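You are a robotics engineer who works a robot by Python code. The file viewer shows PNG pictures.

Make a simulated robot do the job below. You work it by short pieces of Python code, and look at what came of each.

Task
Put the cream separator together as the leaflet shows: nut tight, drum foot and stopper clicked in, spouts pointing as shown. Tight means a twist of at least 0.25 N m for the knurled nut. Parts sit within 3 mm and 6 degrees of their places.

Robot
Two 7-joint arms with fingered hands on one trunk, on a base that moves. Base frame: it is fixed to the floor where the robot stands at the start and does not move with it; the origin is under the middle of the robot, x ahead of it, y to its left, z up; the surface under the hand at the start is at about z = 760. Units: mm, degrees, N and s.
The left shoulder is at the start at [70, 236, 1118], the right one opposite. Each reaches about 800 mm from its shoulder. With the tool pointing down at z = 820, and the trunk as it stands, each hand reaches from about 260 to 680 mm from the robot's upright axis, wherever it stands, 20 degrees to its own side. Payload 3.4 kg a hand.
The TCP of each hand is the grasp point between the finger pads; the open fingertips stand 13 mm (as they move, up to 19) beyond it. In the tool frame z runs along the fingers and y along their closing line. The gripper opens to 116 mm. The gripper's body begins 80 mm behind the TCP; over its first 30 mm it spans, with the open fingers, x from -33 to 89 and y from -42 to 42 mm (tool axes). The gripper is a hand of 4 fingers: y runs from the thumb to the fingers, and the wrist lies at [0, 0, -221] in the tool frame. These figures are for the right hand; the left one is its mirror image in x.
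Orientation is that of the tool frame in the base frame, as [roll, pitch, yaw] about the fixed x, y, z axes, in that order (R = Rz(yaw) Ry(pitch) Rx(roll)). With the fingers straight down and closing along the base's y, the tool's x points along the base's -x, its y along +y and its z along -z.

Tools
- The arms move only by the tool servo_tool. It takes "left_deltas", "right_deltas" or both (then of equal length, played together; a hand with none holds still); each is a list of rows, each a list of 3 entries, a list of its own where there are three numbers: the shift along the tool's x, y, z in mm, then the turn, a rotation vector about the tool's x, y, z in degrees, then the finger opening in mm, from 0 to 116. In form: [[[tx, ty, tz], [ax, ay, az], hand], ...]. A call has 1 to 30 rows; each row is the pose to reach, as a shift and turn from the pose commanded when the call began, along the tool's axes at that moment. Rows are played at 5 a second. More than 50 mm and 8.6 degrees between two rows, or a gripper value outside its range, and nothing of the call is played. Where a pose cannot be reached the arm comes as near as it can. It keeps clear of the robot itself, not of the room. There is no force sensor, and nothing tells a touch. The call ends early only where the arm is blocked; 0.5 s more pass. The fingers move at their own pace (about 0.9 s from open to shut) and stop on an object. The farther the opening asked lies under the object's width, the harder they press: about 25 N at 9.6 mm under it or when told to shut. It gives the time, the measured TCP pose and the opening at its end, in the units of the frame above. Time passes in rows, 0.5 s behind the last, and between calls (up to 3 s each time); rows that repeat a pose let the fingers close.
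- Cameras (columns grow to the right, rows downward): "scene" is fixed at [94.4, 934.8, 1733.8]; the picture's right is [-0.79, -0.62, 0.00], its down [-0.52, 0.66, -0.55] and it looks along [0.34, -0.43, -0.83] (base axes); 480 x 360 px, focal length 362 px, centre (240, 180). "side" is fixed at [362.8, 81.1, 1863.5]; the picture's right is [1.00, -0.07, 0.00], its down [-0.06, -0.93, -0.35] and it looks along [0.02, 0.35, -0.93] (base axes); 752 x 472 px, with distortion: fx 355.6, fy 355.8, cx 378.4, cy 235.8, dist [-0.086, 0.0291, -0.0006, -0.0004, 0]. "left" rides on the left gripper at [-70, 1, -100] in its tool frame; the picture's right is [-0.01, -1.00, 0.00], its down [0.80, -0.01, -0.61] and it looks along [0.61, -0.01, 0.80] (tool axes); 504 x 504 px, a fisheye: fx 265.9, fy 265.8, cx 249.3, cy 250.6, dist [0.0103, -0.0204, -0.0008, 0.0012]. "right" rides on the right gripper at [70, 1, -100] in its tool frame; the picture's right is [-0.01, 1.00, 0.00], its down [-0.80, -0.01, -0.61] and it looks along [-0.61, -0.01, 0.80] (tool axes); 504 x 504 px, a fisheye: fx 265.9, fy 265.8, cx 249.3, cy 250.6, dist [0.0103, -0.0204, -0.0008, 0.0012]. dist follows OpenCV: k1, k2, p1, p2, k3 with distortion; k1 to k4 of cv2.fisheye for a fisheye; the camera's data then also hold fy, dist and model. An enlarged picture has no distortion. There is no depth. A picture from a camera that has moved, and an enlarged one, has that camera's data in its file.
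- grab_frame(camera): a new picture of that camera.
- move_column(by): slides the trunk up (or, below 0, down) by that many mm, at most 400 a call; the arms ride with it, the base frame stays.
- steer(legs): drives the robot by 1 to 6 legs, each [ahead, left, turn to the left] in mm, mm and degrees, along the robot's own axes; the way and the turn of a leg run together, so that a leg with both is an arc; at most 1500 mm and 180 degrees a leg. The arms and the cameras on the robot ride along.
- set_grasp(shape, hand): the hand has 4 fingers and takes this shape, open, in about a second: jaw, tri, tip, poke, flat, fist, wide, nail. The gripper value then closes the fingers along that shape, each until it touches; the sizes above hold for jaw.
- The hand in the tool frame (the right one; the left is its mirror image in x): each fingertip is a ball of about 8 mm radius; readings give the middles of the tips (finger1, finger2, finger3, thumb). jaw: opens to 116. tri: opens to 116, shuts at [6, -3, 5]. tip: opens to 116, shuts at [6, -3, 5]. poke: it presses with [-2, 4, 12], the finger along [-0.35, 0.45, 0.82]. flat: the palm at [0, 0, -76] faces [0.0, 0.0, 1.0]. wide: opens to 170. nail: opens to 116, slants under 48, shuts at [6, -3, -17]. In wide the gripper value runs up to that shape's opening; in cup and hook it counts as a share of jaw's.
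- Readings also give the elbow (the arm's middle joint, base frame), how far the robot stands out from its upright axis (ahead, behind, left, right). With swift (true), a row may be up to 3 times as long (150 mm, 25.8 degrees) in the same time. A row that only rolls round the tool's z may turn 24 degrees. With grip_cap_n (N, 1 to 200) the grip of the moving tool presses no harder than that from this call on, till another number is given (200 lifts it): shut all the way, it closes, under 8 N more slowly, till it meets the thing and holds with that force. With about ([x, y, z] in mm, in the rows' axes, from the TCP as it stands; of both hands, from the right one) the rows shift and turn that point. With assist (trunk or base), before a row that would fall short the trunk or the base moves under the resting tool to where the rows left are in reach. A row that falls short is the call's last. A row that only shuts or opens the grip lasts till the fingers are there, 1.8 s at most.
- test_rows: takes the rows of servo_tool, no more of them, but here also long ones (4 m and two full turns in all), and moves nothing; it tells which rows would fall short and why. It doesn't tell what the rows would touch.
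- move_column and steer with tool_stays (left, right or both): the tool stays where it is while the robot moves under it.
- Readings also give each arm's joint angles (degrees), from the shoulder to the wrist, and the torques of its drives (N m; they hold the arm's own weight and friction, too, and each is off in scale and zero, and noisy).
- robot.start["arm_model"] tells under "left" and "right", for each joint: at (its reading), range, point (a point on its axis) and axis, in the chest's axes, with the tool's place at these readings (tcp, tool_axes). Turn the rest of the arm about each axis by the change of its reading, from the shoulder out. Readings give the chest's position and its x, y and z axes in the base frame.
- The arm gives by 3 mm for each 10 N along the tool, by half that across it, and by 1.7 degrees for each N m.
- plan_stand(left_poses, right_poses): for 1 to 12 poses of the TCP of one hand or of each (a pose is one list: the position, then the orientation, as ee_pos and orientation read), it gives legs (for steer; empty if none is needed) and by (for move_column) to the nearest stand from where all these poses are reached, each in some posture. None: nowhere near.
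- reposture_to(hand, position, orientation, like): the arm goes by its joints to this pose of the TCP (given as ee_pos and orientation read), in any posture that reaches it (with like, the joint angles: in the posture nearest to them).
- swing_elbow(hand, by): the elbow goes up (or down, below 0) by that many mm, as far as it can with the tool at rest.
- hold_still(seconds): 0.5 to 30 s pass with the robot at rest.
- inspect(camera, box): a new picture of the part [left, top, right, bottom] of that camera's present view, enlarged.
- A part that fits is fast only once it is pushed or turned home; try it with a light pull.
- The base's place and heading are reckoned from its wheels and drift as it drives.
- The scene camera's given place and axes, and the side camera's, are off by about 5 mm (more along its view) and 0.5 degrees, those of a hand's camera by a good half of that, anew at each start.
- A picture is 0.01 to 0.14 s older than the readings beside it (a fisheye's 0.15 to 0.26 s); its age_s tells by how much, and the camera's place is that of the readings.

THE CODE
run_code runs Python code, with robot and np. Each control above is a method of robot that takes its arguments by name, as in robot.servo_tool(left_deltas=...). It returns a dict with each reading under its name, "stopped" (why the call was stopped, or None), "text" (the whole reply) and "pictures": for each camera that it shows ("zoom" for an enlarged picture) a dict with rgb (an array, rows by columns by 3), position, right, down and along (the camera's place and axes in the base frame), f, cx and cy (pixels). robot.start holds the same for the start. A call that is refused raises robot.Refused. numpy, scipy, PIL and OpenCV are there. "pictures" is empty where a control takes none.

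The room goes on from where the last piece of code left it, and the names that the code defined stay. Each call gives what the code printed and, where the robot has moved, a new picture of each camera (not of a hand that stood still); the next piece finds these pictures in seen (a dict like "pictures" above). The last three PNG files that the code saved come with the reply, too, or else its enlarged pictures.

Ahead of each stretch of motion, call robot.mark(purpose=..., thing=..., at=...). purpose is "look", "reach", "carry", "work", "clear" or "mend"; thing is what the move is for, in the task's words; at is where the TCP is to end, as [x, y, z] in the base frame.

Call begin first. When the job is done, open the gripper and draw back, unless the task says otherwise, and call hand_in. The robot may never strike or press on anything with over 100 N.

Request:
begin()

```text
The code runs in /workdir/runs/start0.
time_s: 0.0
left_ee_pos: [374.6, 393.9, 1140.9]
left_orientation: [180.0, 0.0, -179.9]
left_grip_width: 116.0
left_shape: jaw
left_fingertips: [[-18.7, 66.2, 4.9], [18.6, 65.5, 5.6], [19.6, -65.8, 5.0], [-19.3, -66.0, 5.5]]
left_joint angles: [0.7, 119.0, 24.0, 99.2, 124.0, -106.5, 110.4]
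left_joint torques: [6.33, 10.32, 4.04, -2.67, -0.11, 0.17, -0.01]
left_elbow: [92.4, 471.0, 1259.9]
right_ee_pos: [437.8, 8.6, 1134.6]
right_orientation: [-179.9, 0.0, 179.9]
right_grip_width: 115.7
right_shape: jaw
right_fingertips: [[19.5, 65.6, 4.8], [-19.8, 66.7, 4.9], [-18.9, -66.1, 4.8], [19.4, -66.4, 5.3]]
right_joint angles: [110.2, 6.9, -71.4, 72.4, 104.2, -115.2, -18.0]
right_joint torques: [11.57, 1.0, 5.89, -0.7, 0.04, 0.05, -0.06]
right_elbow: [326.7, -242.5, 1221.8]
trunk travel left (down, up): [-625.0, 315.0]
robot x, y, heading: [2.3, 1.0, -0.0]
stands out: [483.0, 263.0, 544.0, 312.0]
chest position: [1.5, 1.3, 1118.5]
chest axes: [[1.0, 0.0, -0.0023], [0.0, 1.0, -0.0015], [0.0023, 0.0015, 1.0]]
at 0 s; pictures: scene, right, left, side
```

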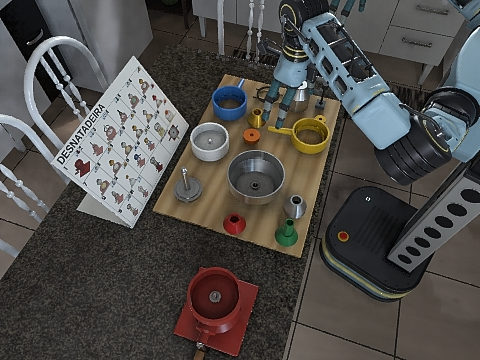

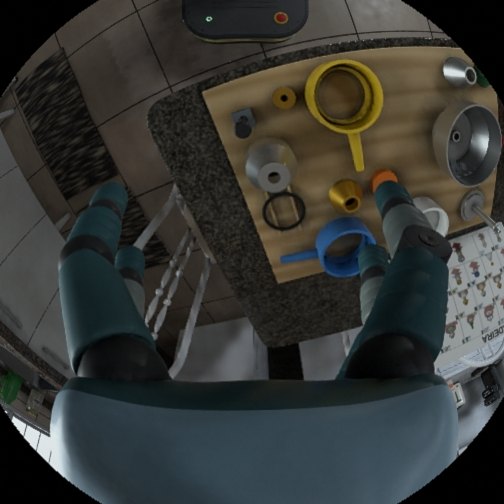

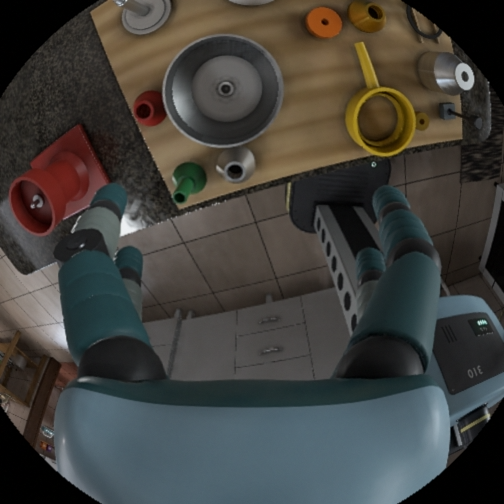

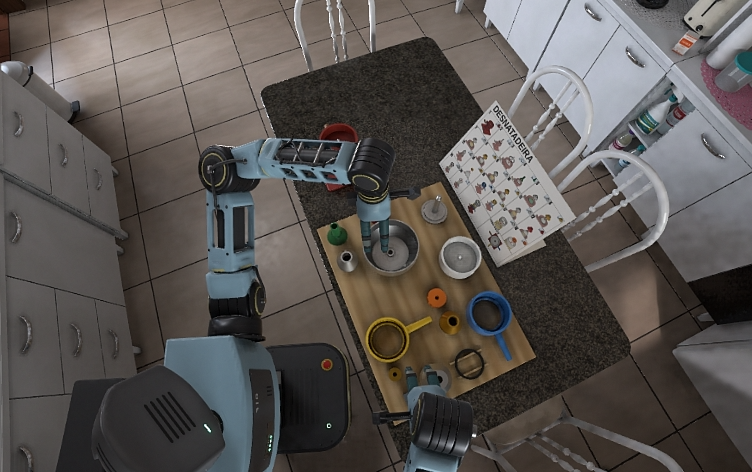

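```python
import numpy as np, cv2
from PIL import Image
print(robot.start.keys())
for k,v in robot.start['pictures'].items():
    print(k,{a:(b.shape if a=='rgb' else b) for a,b in v.items()})
print(robot.start['arm_model'])
r=robot.inspect(camera='scene',box=[45,50,195,230]); print(r['text'])
Image.fromarray(r['pictures']['zoom']['rgb']).save('a.png'); print(r['pictures']['zoom']['rgb'].shape)
r=robot.inspect(camera='side',box=[430,90,590,270])
Image.fromarray(r['pictures']['zoom']['rgb']).save('b.png')
```

```text
dict_keys(['stopped', 'text', 'time_s', 'left_ee_pos', 'left_orientation', 'left_grip_width', 'left_shape', 'left_fingertips', 'left_joint angles', 'left_joint torques', 'left_elbow', 'right_ee_pos', 'right_orientation', 'right_grip_width', 'right_shape', 'right_fingertips', 'right_joint angles', 'right_joint torques', 'right_elbow', 'trunk travel left (down, up)', 'robot x, y, heading', 'stands out', 'chest position', 'chest axes', 'pictures', 'arm_model'])
scene {'position': array([  94.4,  934.8, 1733.8]), 'right': array([-0.7865, -0.6176,  0.    ]), 'down': array([-0.5154,  0.6563, -0.5509]), 'along': array([ 0.3403, -0.4333, -0.8345]), 'f': 362.2, 'cx': 240.0, 'cy': 180.0, 'age_s': 0.027, 'rgb': (360, 480, 3)}
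right {'position': array([ 368. ,    9.5, 1234. ]), 'right': array([9.3e-03, 1.0e+00, 3.0e-04]), 'down': array([ 0.7957, -0.0075,  0.6056]), 'along': array([ 0.6055, -0.0054, -0.7957]), 'f': 265.9, 'cx': 249.3, 'cy': 250.6, 'fy': 265.8, 'dist': array([ 0.0103, -0.0204, -0.0008,  0.0012]), 'model': 'fisheye', 'age_s': 0.246, 'rgb': (504, 504, 3)}
left {'position': array([ 445.8,  395.5, 1240.2]), 'right': array([ 8.9e-03, -1.0e+00,  8.0e-04]), 'down': array([-0.7946, -0.0065,  0.6072]), 'along': array([-0.6071, -0.006 , -0.7945]), 'f': 265.9, 'cx': 249.3, 'cy': 250.6, 'fy': 265.8, 'dist': array([ 0.0103, -0.0204, -0.0008,  0.0012]), 'model': 'fisheye', 'age_s': 0.183, 'rgb': (504, 504, 3)}
side {'position': array([ 362.8,   81.1, 1863.5]), 'right': array([ 0.9977, -0.0682,  0.    ]), 'down': array([-0.0638, -0.9328, -0.3548]), 'along': array([ 0.0242,  0.354 , -0.9349]), 'f': 355.6, 'cx': 378.4, 'cy': 235.8, 'fy': 355.8, 'dist': array([-0.086 ,  0.0291, -0.0006, -0.0004,  0.    ]), 'model': 'radial', 'age_s': 0.026, 'rgb': (472, 752, 3)}
{'left': {'at': [0.7, 119.0, 23.99, 99.18, 124.0, -106.48, 110.42], 'range': [[-66.0, 170.0], [-23.0, 147.0], [-147.0, 147.0], [2.0, 144.0], [-164.0, 164.0], [-115.0, 115.0], [-172.0, 172.0]], 'point': [[67.4, 167.6, 0.5], [67.4, 234.5, 0.6], [66.8, 306.2, 40.5], [91.5, 467.8, 144.1], [182.6, 459.1, 187.4], [367.9, 390.1, 246.5], [368.1, 390.2, 191.5]], 'axis': [[0.0, -1.0, -0.0015], [0.9999, 0.0, 0.0146], [0.0071, -0.8739, -0.4861], [0.4182, 0.4441, -0.7924], [-0.8978, 0.3345, -0.2864], [-0.3482, -0.9374, -0.0035], [-0.0038, -0.0023, 1.0]], 'slides': [False, False, False, False, False, False, False], 'tcp': [368.8, 390.6, 25.0], 'tool_axes': [[-1.0, -0.0007, -0.0038], [-0.0007, 1.0, 0.0023], [0.0038, 0.0023, -1.0]]}, 'right': {'at': [110.17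, 6.9, -71.39, 72.41, 104.25, -115.2, -17.96], 'range': [[-66.0, 170.0], [-23.0, 147.0], [-147.0, 147.0], [2.0, 144.0], [-164.0, 164.0], [-115.0, 115.0], [-172.0, 172.0]], 'point': [[67.4, -170.8, 0.0], [67.4, -237.7, -0.1], [143.8, -247.6, 28.2], [321.9, -243.7, 103.8], [374.3, -171.7, 151.9], [431.6, 5.8, 240.3], [431.8, 5.9, 185.3]], 'axis': [[0.0, -1.0, -0.0015], [0.3471, 0.0014, -0.9378], [0.9311, -0.1206, 0.3444], [-0.3649, -0.3182, 0.875], [0.2775, 0.8599, 0.4284], [0.9512, -0.3085, 0.0032], [0.0039, 0.0018, -1.0]], 'slides': [False, False, False, False, False, False, False], 'tcp': [432.5, 6.2, 18.9], 'tool_axes': [[-1.0, 0.0002, -0.0039], [0.0002, 1.0, 0.0018], [0.0039, 0.0018, -1.0]]}}
2.00 times; it has an f, cx and cy of its own
(360, 480, 3)
at 0 s; pictures: a.png, b.png
```

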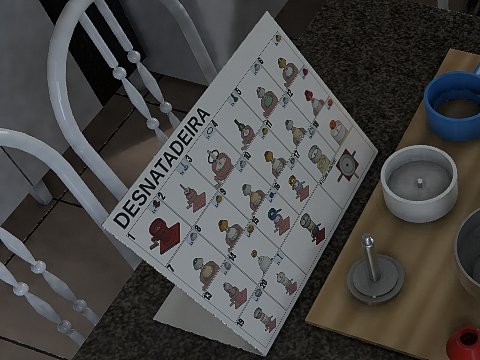

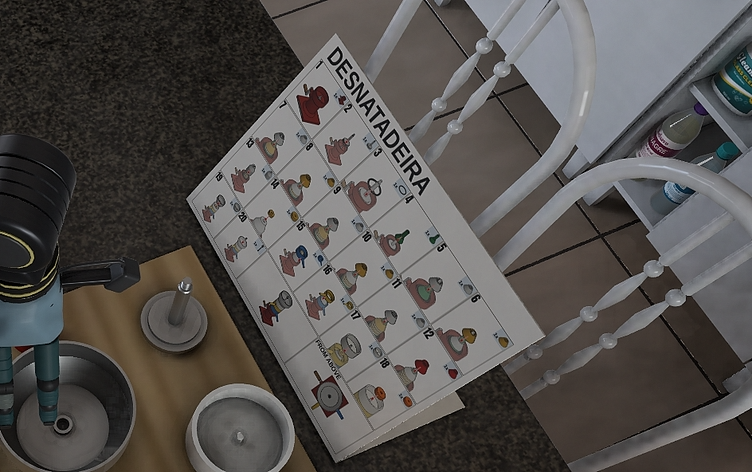

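```python
def zoom(cam,box):
    r=robot.inspect(camera=cam,box=list(box)); return r['pictures']['zoom']
def ray(P,u,v):
    m=P.get('model')
    fy=P.get('fy',P['f'])
    if m=='fisheye':
        K=np.array([[P['f'],0,P['cx']],[0,fy,P['cy']],[0,0,1.]])
        xd=(u-P['cx'])/P['f']; yd=(v-P['cy'])/fy
        td=np.hypot(xd,yd); th=td; k=P['dist']
        for _ in range(20):
            g=th*(1+k[0]*th**2+k[1]*th**4+k[2]*th**6+k[3]*th**8)-td
            th-=g/(1+3*k[0]*th**2+5*k[1]*th**4+7*k[2]*th**6+9*k[3]*th**8)
        s=np.sin(th)/max(td,1e-9); d=np.array([xd*s,yd*s,np.cos(th)])
    elif m=='radial':
        K=np.array([[P['f'],0,P['cx']],[0,fy,P['cy']],[0,0,1.]])
        p=cv2.undistortPoints(np.array([[[u,v]]],float),K,np.array(P['dist']))[0,0]; d=np.array([p[0],p[1],1.])
    else: d=np.array([(u-P['cx'])/P['f'],(v-P['cy'])/fy,1.])
    w=d[0]*np.array(P['right'])+d[1]*np.array(P['down'])+d[2]*np.array(P['along'])
    return w/np.linalg.norm(w)
def proj(P,X):
    X=np.atleast_2d(np.array(X,float))-np.array(P['position'])
    x=X@np.array(P['right']);y=X@np.array(P['down']);z=X@np.array(P['along'])
    m=P.get('model'); fy=P.get('fy',P['f'])
    if m=='fisheye':
        r=np.hypot(x,y); th=np.arctan2(r,z);k=P['dist']
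        td=th*(1+k[0]*th**2+k[1]*th**4+k[2]*th**6+k[3]*th**8); s=td/np.maximum(r,1e-9)
        a=x*s;b=y*s
    elif m=='radial':
        a=x/z;b=y/z;k=P['dist'];r2=a*a+b*b;g=1+k[0]*r2+k[1]*r2*r2+k[4]*r2**3
        a,b=a*g+2*k[2]*a*b+k[3]*(r2+2*a*a), b*g+k[2]*(r2+2*b*b)+2*k[3]*a*b
    else: a=x/z;b=y/z
    return np.stack([P['cx']+P['f']*a,P['cy']+fy*b],1)
def hit(P,u,v,z):
    d=ray(P,u,v);o=np.array(P['position']);return o+d*(z-o[2])/d[2]
def tri(obs):
    A=np.zeros((3,3));b=np.zeros(3);L=[]
    for P,u,v in obs:
        d=ray(P,u,v);M=np.eye(3)-np.outer(d,d);A+=M;b+=M@np.array(P['position']);L.append((M,np.array(P['position'])))
    X=np.linalg.solve(A,b);return X,[round(float(np.linalg.norm(M@(X-o))),1) for M,o in L]
S0=robot.start['pictures']
z=zoom('side',[430,90,555,168]); print({a:(b.shape if a=='rgb' else b) for a,b in z.items()})
zs=zoom('scene',[45,50,195,230]); zd=zoom('side',[430,90,590,270])
C=[]
for a,b in [((104,223),(334,34)),((268,11),(545,337)),((378,150),(334,462)),((265,356),(187,198))]:
    X,e=tri([(zs,*a),(zd,*b)]);print(X,e);C.append(X)
C=np.array(C)
print(np.linalg.norm(C[1]-C[0]),np.linalg.norm(C[3]-C[0]))
```

```text
{'position': array([ 362.8,   81.1, 1863.5]), 'right': array([ 0.9977, -0.0682,  0.    ]), 'down': array([-0.0638, -0.9328, -0.3548]), 'along': array([ 0.0242,  0.354 , -0.9349]), 'f': 2034.6, 'cx': -294.7, 'cy': 861.0, 'age_s': 0.026, 'rgb': (472, 752, 3)}
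[ 766.21166235  806.90544083 1031.35999352] [2.5, 2.5]
[ 908.9697751   412.20758717 1028.38779439] [2.1, 2.1]
[766.5987127  363.47776984 772.79245183] [4.7, 4.7]
[630.2242187  760.83795769 767.9812039 ] [1.9, 1.9]
419.7321865296942 299.97197311855444
at 0 s; pictures: 004_zoom.png, 005_zoom.png, 006_zoom.png
```

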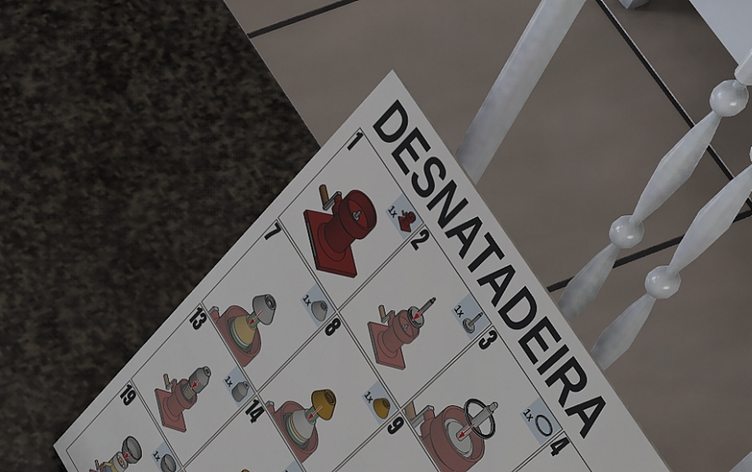

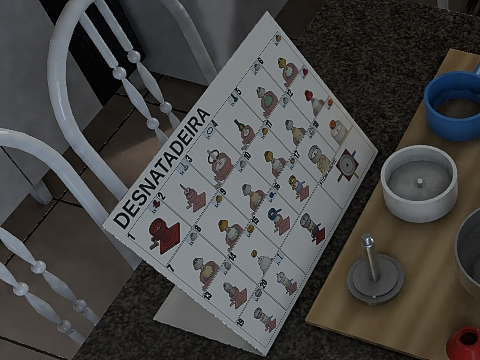

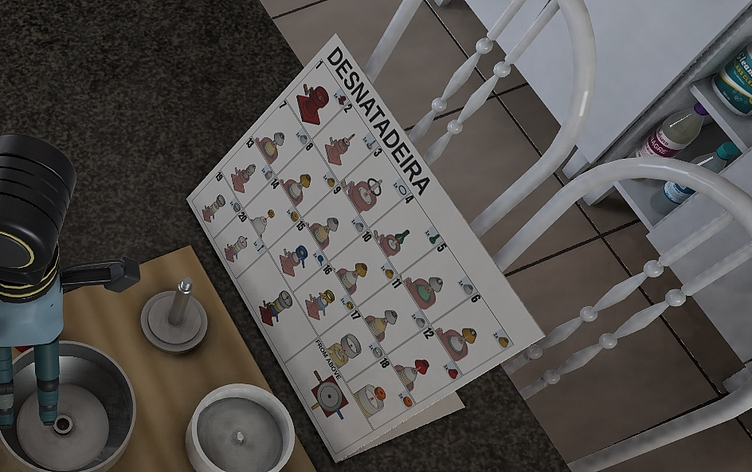

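```python
def tiles(cam,x0,y0,x1,y1,mag=6):
    W,H=(752,472) if cam=='side' else ((480,360) if cam=='scene' else (504,504))
    w=W/mag;h=H/mag;T=[]
    xs=np.linspace(x0,max(x0,x1-w),int(np.ceil(max(0,x1-x0-w)/(w*.8)))+1); ys=np.linspace(y0,max(y0,y1-h),int(np.ceil(max(0,y1-y0-h)/(h*.8)))+1)
    for x in xs:
        for y in ys: T.append(zoom(cam,[int(x),int(y),int(x+w),int(y+h)]))
    return T
def warp(T,X):
    sh=X.shape[:2];out=np.zeros(sh+(3,));ws=np.zeros(sh)
    for P in T:
        uv=proj(P,X.reshape(-1,3)).reshape(sh+(2,)).astype(np.float32)
        H,W=P['rgb'].shape[:2]
        w=np.clip(np.minimum(np.minimum(uv[...,0]-2,W-3-uv[...,0]),np.minimum(uv[...,1]-2,H-3-uv[...,1])),0,40)
        im=cv2.remap(P['rgb'],uv[...,0],uv[...,1],cv2.INTER_CUBIC)
        out+=im*w[...,None];ws+=w
    return np.clip(out/np.maximum(ws,1e-6)[...,None],0,255).astype(np.uint8)
Tside=tiles('side',430,90,590,270); Tsc=tiles('scene',45,50,195,230)
s=np.linspace(-.02,1.02,1750)[None,:,None];t=np.linspace(-.02,1.02,1250)[:,None,None]
G=(C[0]*(1-s)+C[1]*s)*(1-t)+(C[3]*(1-s)+C[2]*s)*t
L1=warp(Tside,G);L2=warp(Tsc,G)
f=lambda a:np.clip(a.astype(float)*1.5,0,255).astype(np.uint8)
Image.fromarray(f(L1)).save('l1.png');Image.fromarray(f(L2)).save('l2.png')
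```

```text
at 0 s; pictures: l1.png, l2.png
```

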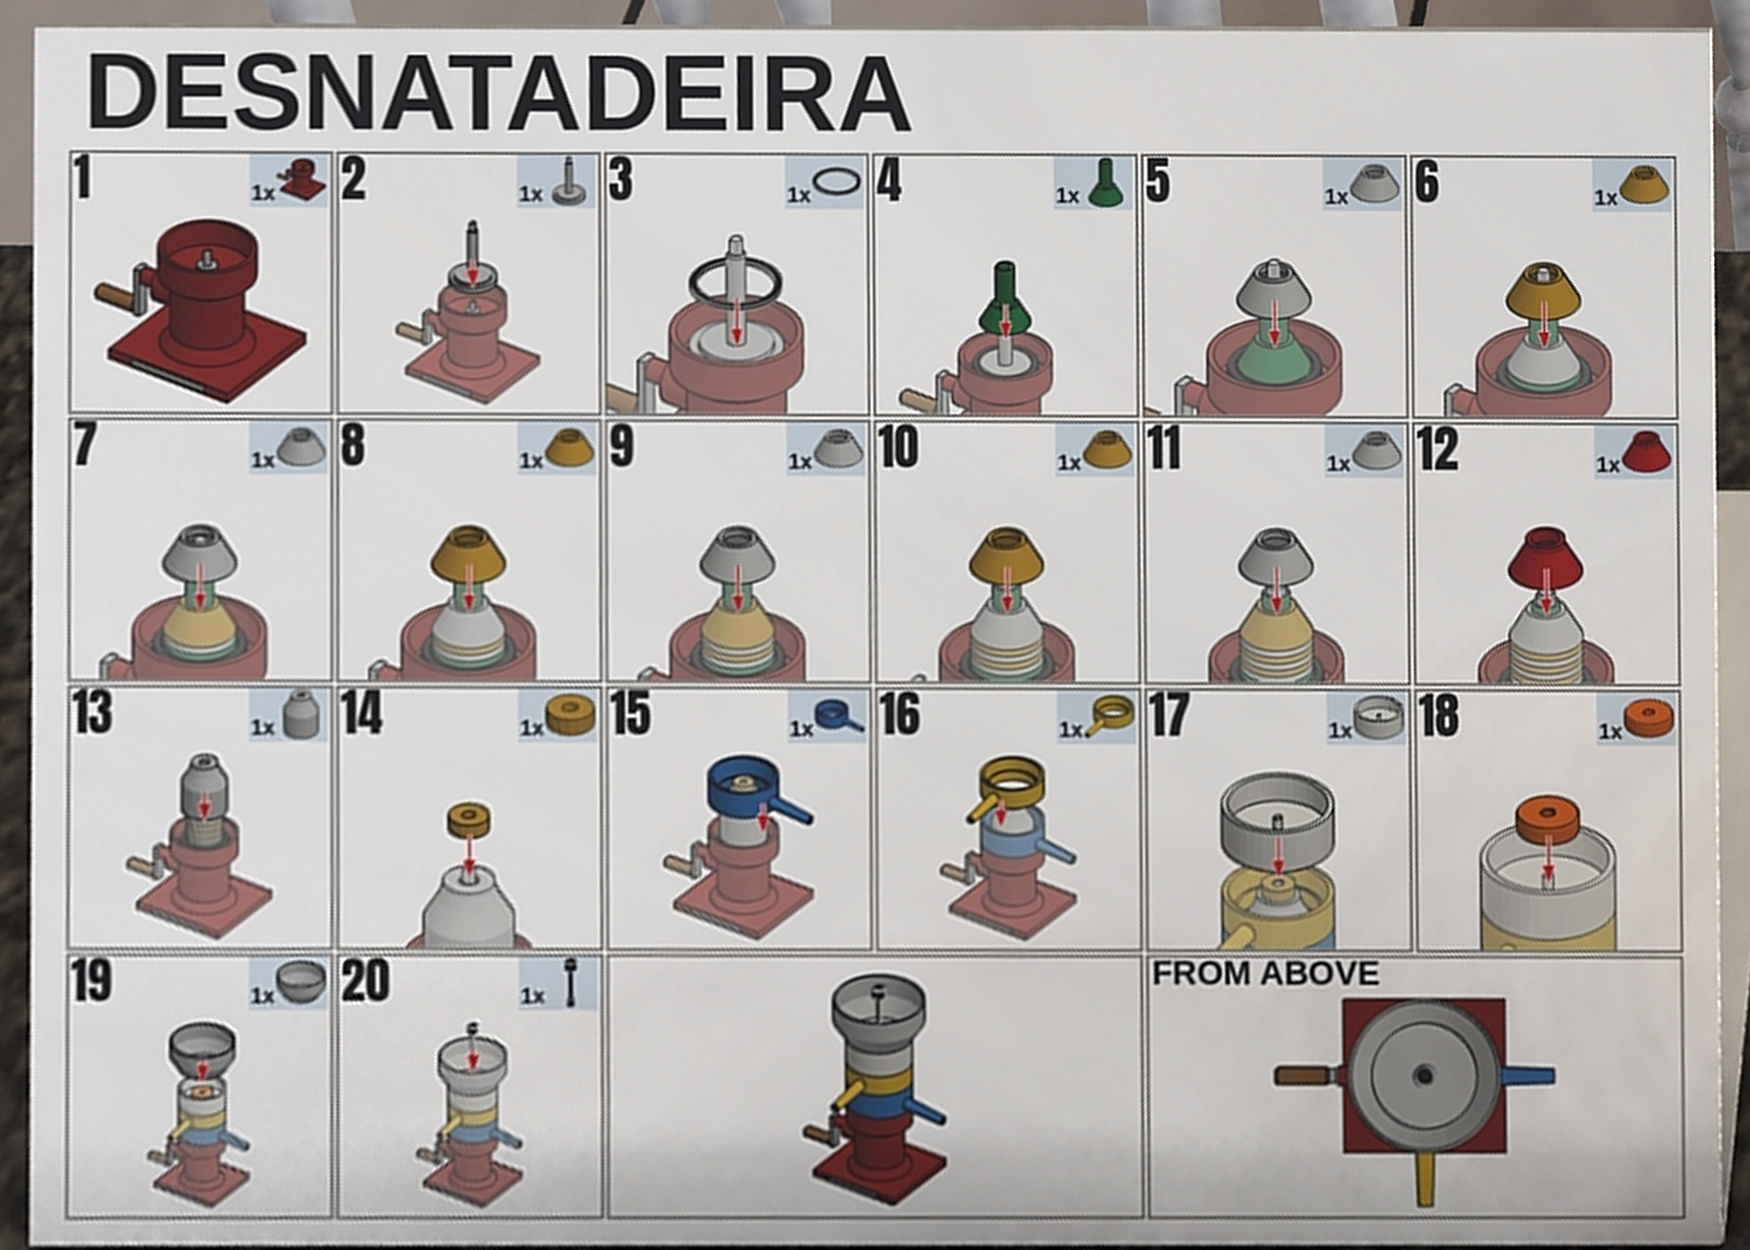

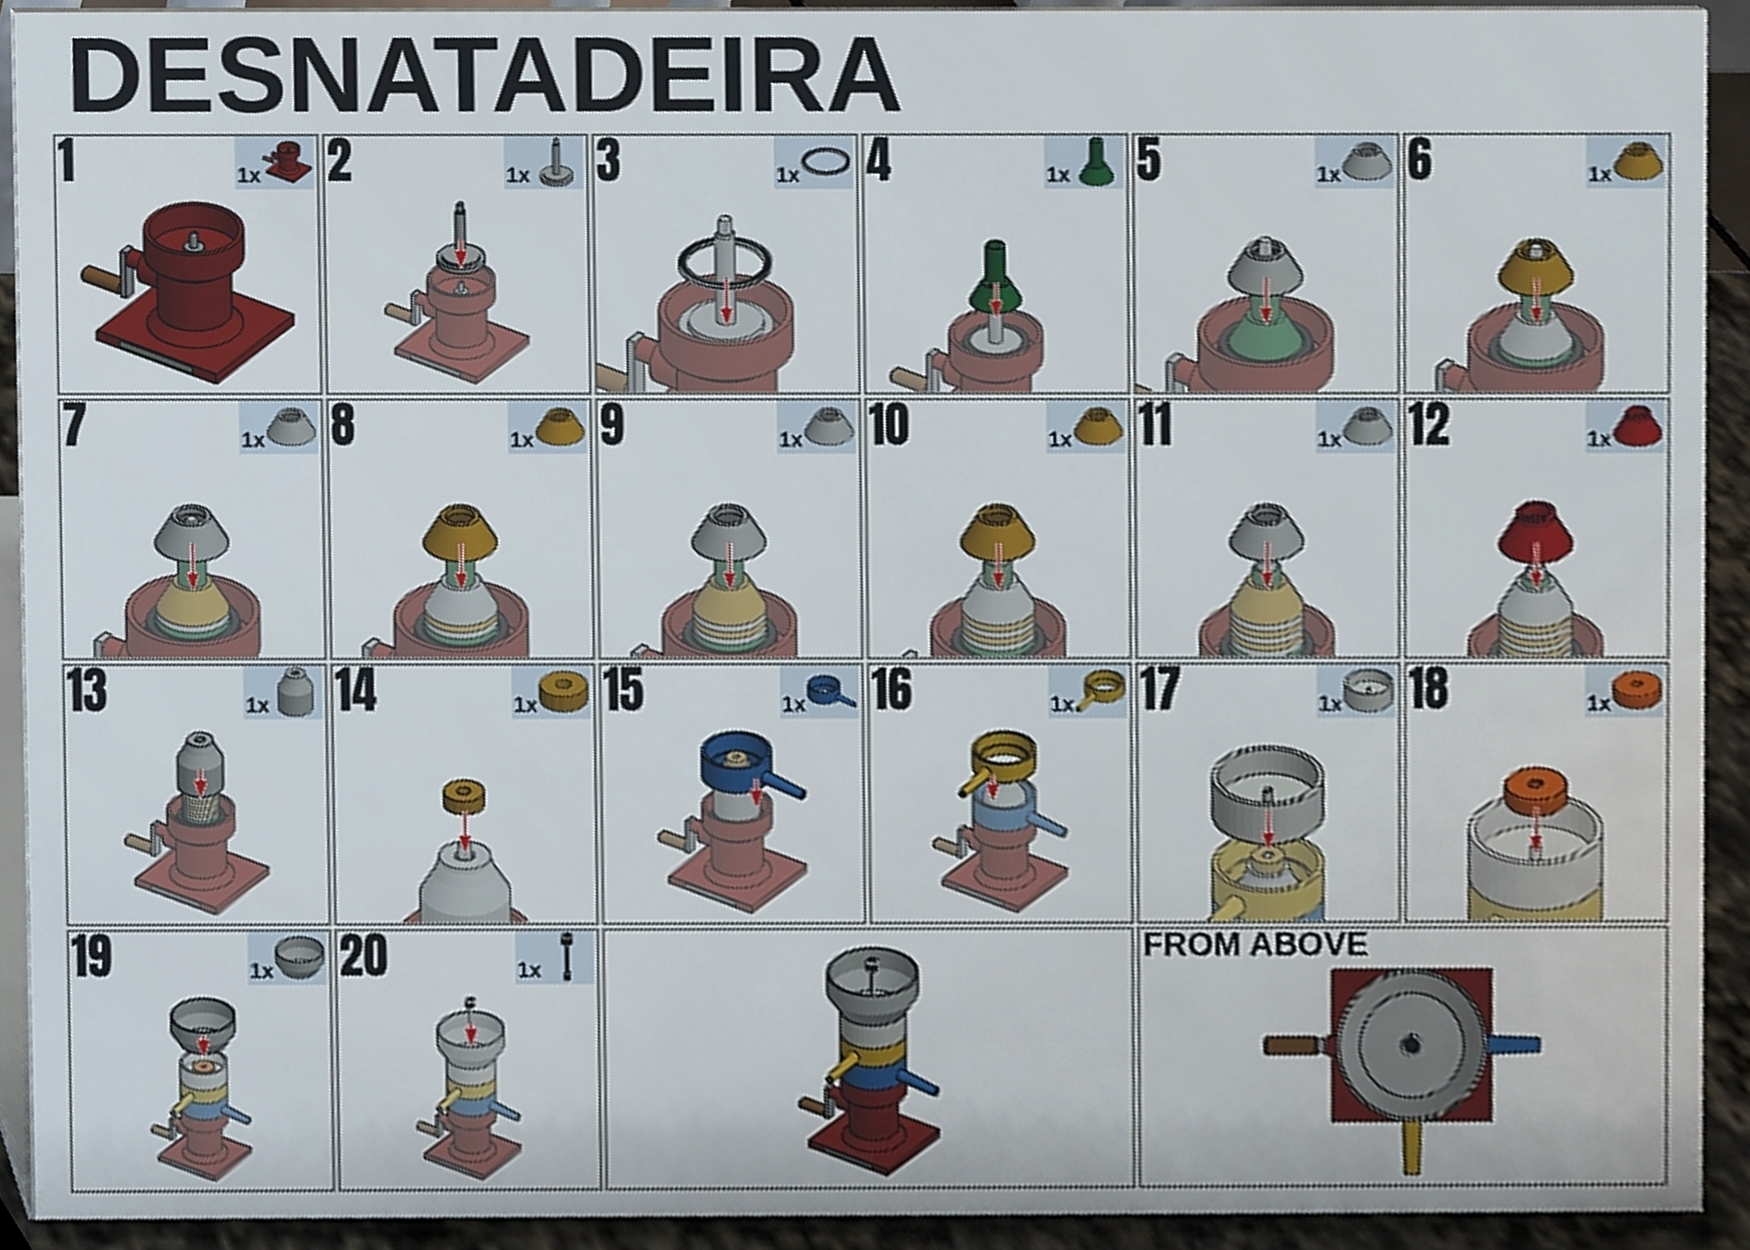

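```python
def mosaic(cam,box,mag=6,gain=1.3):
    x0,y0,x1,y1=box
    T=tiles(cam,x0,y0,x1,y1,6)
    P0=zoom(cam,box) if cam in('left','right') else None
    B=S0[cam]
    P={k:B[k] for k in('position','right','down','along')}
    f=B['f']*mag
    P.update(f=f,cx=(B['cx']-x0)*mag,cy=(B['cy']-y0)*mag)
    W=int((x1-x0)*mag);H=int((y1-y0)*mag)
    u,v=np.meshgrid(np.arange(W),np.arange(H))
    X=P['position']+1000*(((u-P['cx'])/f)[...,None]*P['right']+((v-P['cy'])/f)[...,None]*P['down']+P['along'])
    P['rgb']=warp(T,X);return P
def show(P,name,gain=1.3,pts=None):
    im=np.clip(P['rgb'].astype(float)*gain,0,255).astype(np.uint8).copy()
    if pts is not None:
        for q in pts:
            for u,v in proj(P,q):
                if 0<=u<im.shape[1] and 0<=v<im.shape[0]: im[int(round(v))%im.shape[0],int(round(u))%im.shape[1]]=(0,255,0)
    Image.fromarray(im).save(name)
M1=mosaic('scene',[145,60,345,265]);show(M1,'m1.png')
M2=mosaic('side',[305,170,545,435]);show(M2,'m2.png')
M3=mosaic('scene',[160,255,280,360]);show(M3,'m3.png')
```

```text
at 0 s; pictures: m1.png, m2.png, m3.png
```

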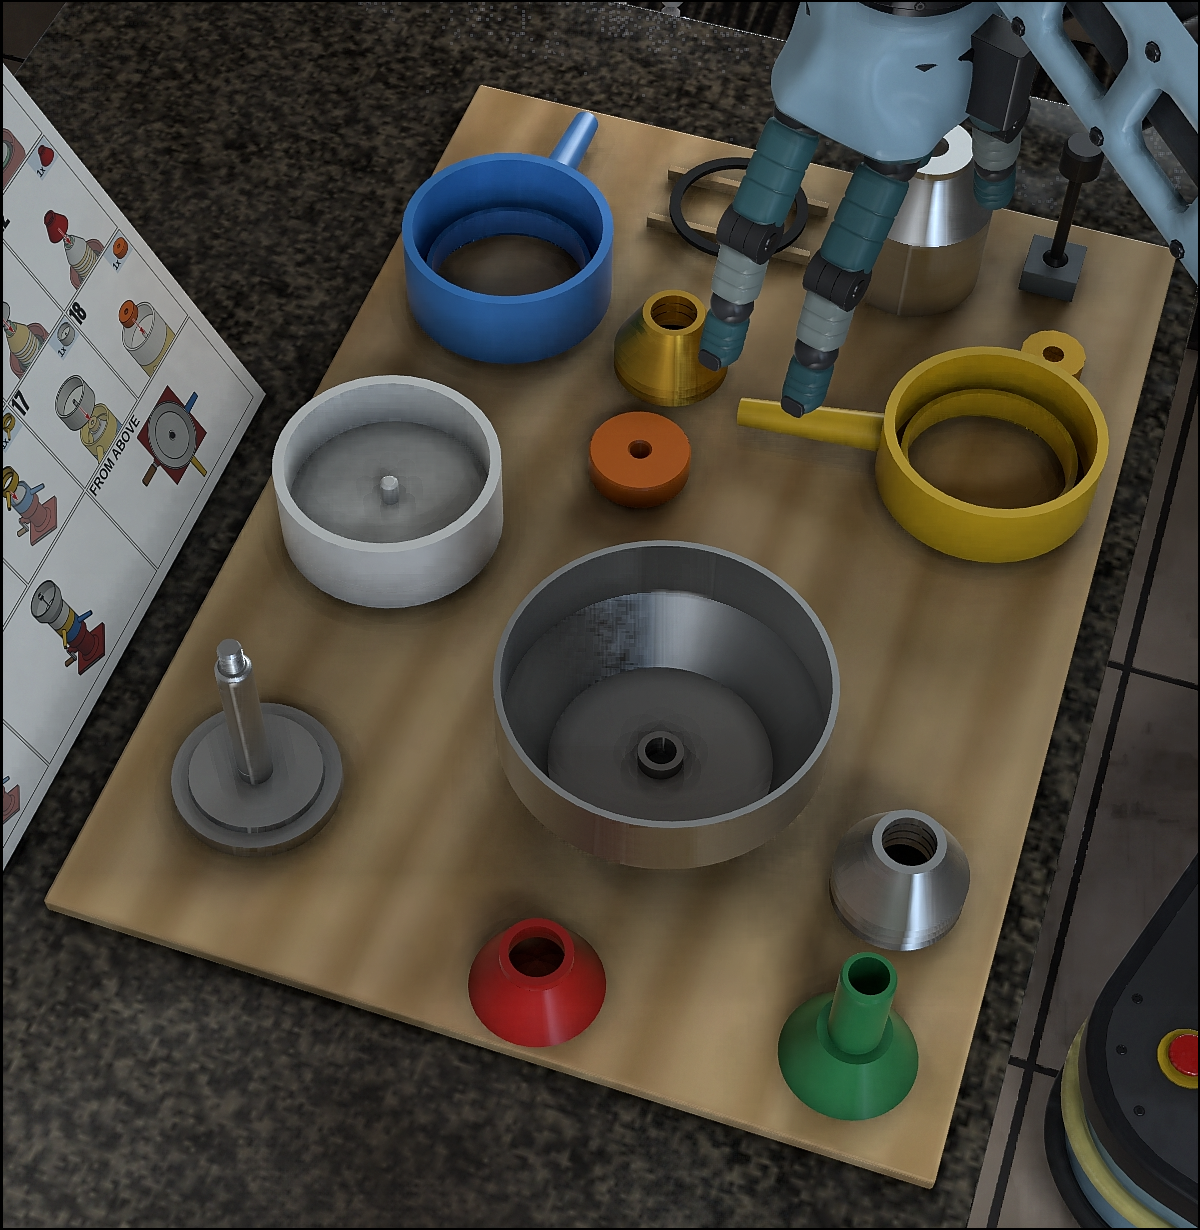

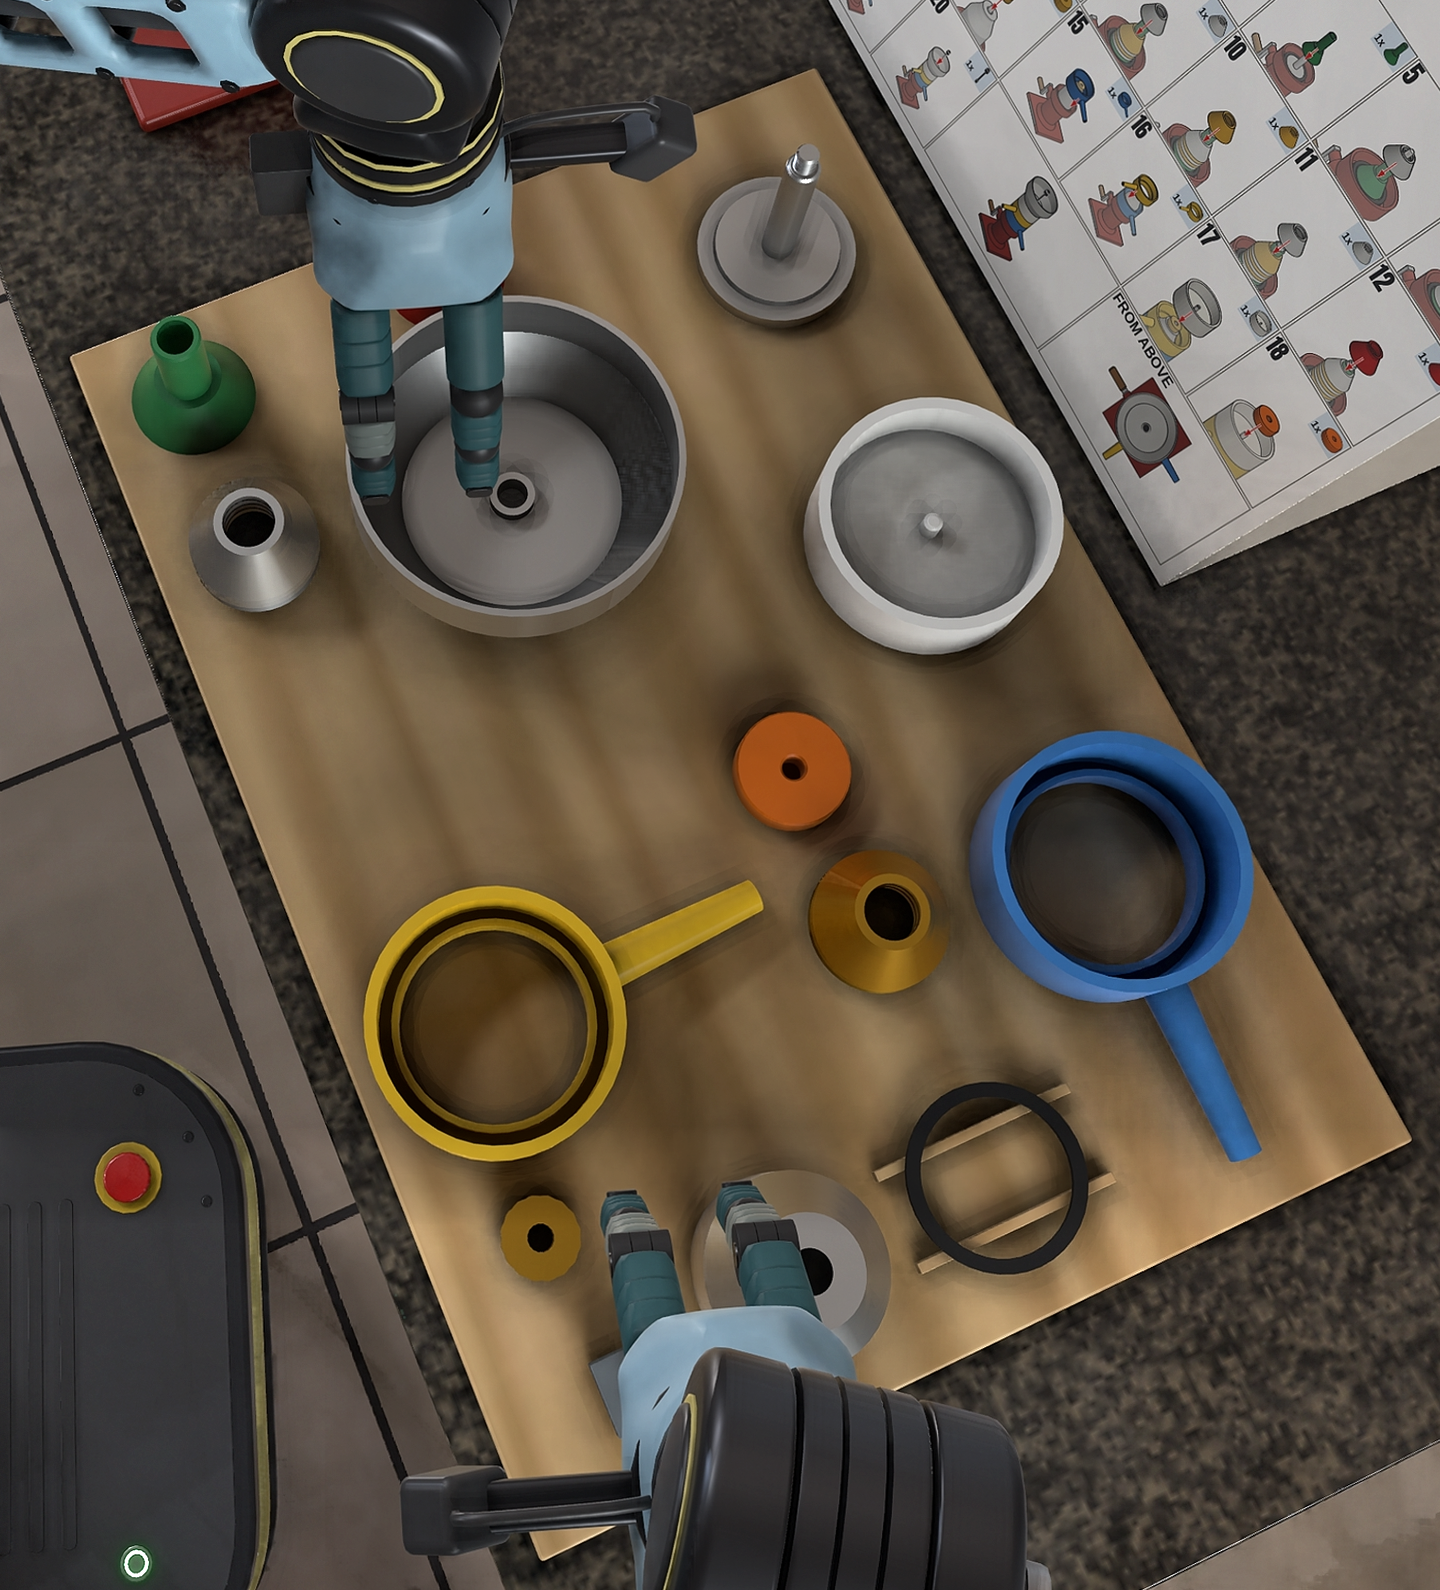

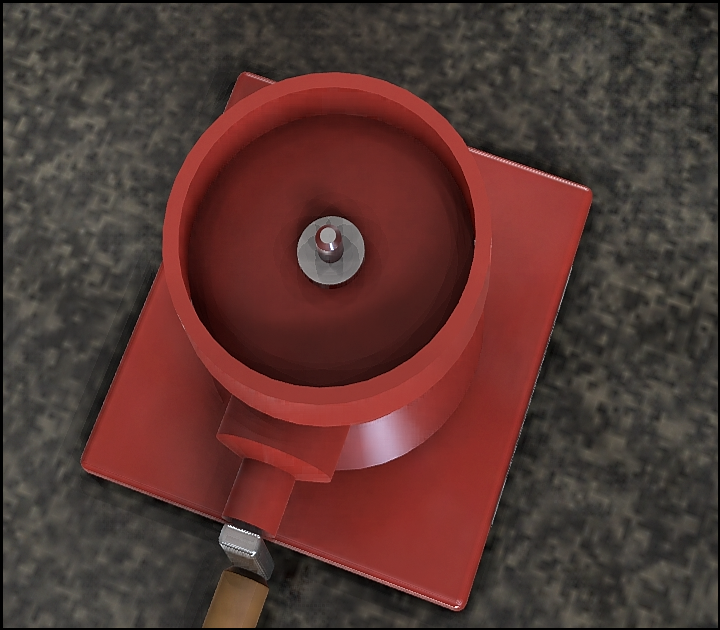

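```python
ZL1=zoom('left',[0,110,130,240]);show(ZL1,'a.png')
ZL2=zoom('left',[120,85,270,235]);show(ZL2,'b.png')
ZR1=zoom('right',[215,75,375,235]);show(ZR1,'c.png')
print({a:(b.shape if a=='rgb' else b) for a,b in ZL1.items()})
```

```text
{'position': array([ 445.8,  395.5, 1240.2]), 'right': array([ 8.9e-03, -1.0e+00,  8.0e-04]), 'down': array([-0.7946, -0.0065,  0.6072]), 'along': array([-0.6071, -0.006 , -0.7945]), 'f': 418.6, 'cx': 705.2, 'cy': 459.7, 'age_s': 0.183, 'rgb': (504, 504, 3)}
at 0 s; pictures: a.png, b.png, c.png
```

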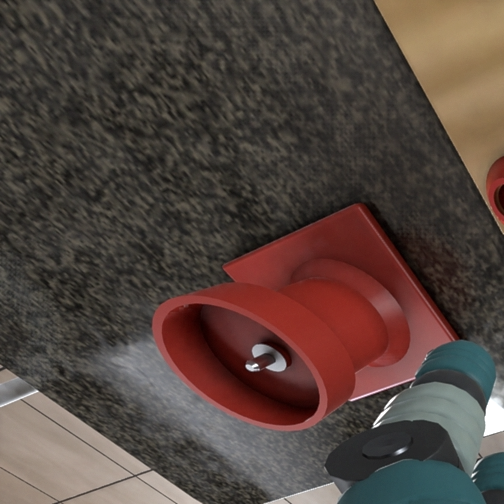

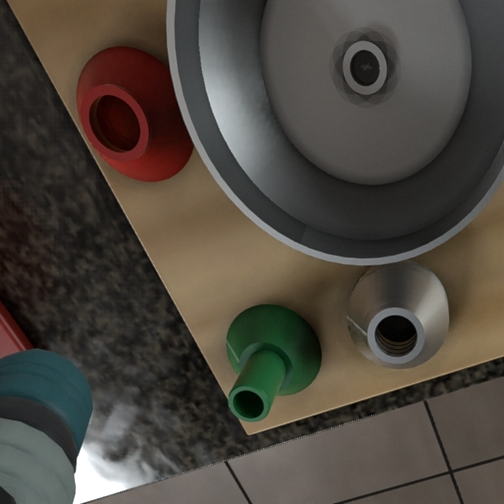

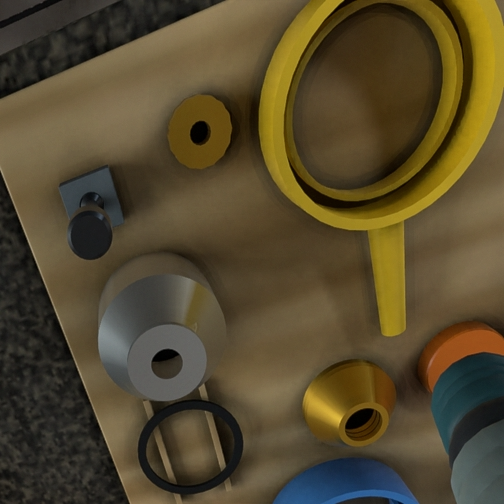

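```python
pts={'A':[(M1,934,1181),(M2,71,356),(ZL2,248,434)],
'B':[(M1,45,901),(M2,815,68)],
'C':[(M1,482,85),(M2,1411,1139)],
'foot':[(M1,229,647),(M2,806,154)],
'green':[(M1,869,973),(M2,175,335),(ZL2,249,403)],
'steel':[(M1,909,840),(M2,248,521),(ZL2,396,335)],
'tanknoz':[(M1,661,749),(M2,512,494),(ZL2,365,67)],
'chpin':[(M1,389,483),(M2,932,522)],
'float':[(M1,639,449),(M2,793,768)],
'brass':[(M1,673,311),(M2,893,910),(ZR1,364,424)],
'nut':[(M1,1054,353),(M2,540,1237),(ZR1,200,132)],
'red':[(M1,538,949),(ZL2,114,121)],
'hood':[(M1,936,147),(M2,812,1272),(ZR1,167,363)],
'stopper':[(M1,1083,146),(ZR1,89,237)],
'ring':[(M1,738,205),(M2,996,1176),(ZR1,191,447)],
'spindle':[(M3,328,236),(ZL1,250,366)],
'collar':[(M3,331,250),(ZL1,267,359)],
'standc1':[(M3,591,190),(ZL1,466,351)],
'standc2':[(M3,245,73),(ZL1,360,205),(M2,146,126)],
'standc3':[(M3,81,465),(ZL1,224,266)],
}
for k,o in pts.items():
    X,e=tri(o);print(k,X.round(1),e)
Image.fromarray(f(L1)[150:700,60:1150]).resize((1962,990),Image.LANCZOS).save('a.png')
Image.fromarray(f(L1)[680:1230,60:1150]).resize((1962,990),Image.LANCZOS).save('b.png')
```

```text
A [192.6 533.2 772.3] [2.1, 3.7, 2.4]
B [624.3 683.5 771.9] [2.4, 2.4]
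C [835.3  79.8 774.1] [3.4, 3.4]
foot [584.5 566.4 896.5] [3.2, 3.2]
green [259.7 504.6 858.5] [2.3, 3.7, 1.8]
steel [290.5 415.3 823.1] [3.0, 4.0, 1.9]
tanknoz [427.1 430.6 792.2] [3.3, 3.4, 1.3]
chpin [641.6 393.8 810.7] [3.3, 3.3]
float [557.9 275.7 790.9] [3.8, 3.8]
brass [589.7 199.1 813.5] [7.4, 0.4, 7.3]
nut [408.3  65.4 789.8] [7.3, 1.7, 7.0]
red [402.4 567.1 809.5] [0.1, 0.1]
hood [519.8  44.3 867.9] [5.8, 1.8, 7.0]
stopper [447.3   1.5 879.1] [7.5, 7.5]
ring [627.8  76.5 780.7] [9.0, 0.8, 9.0]
spindle [286.7 784.9 904.7] [1.2, 1.2]
collar [285.9 785.1 887.9] [0.9, 0.9]
standc1 [241.4 674.1 768.6] [4.1, 4.1]
standc2 [338.6 703.9 790.5] [56.1, 57.4, 111.1]
standc3 [336.6 895.6 770.5] [0.4, 0.4]
at 0 s; pictures: a.png, b.png
```

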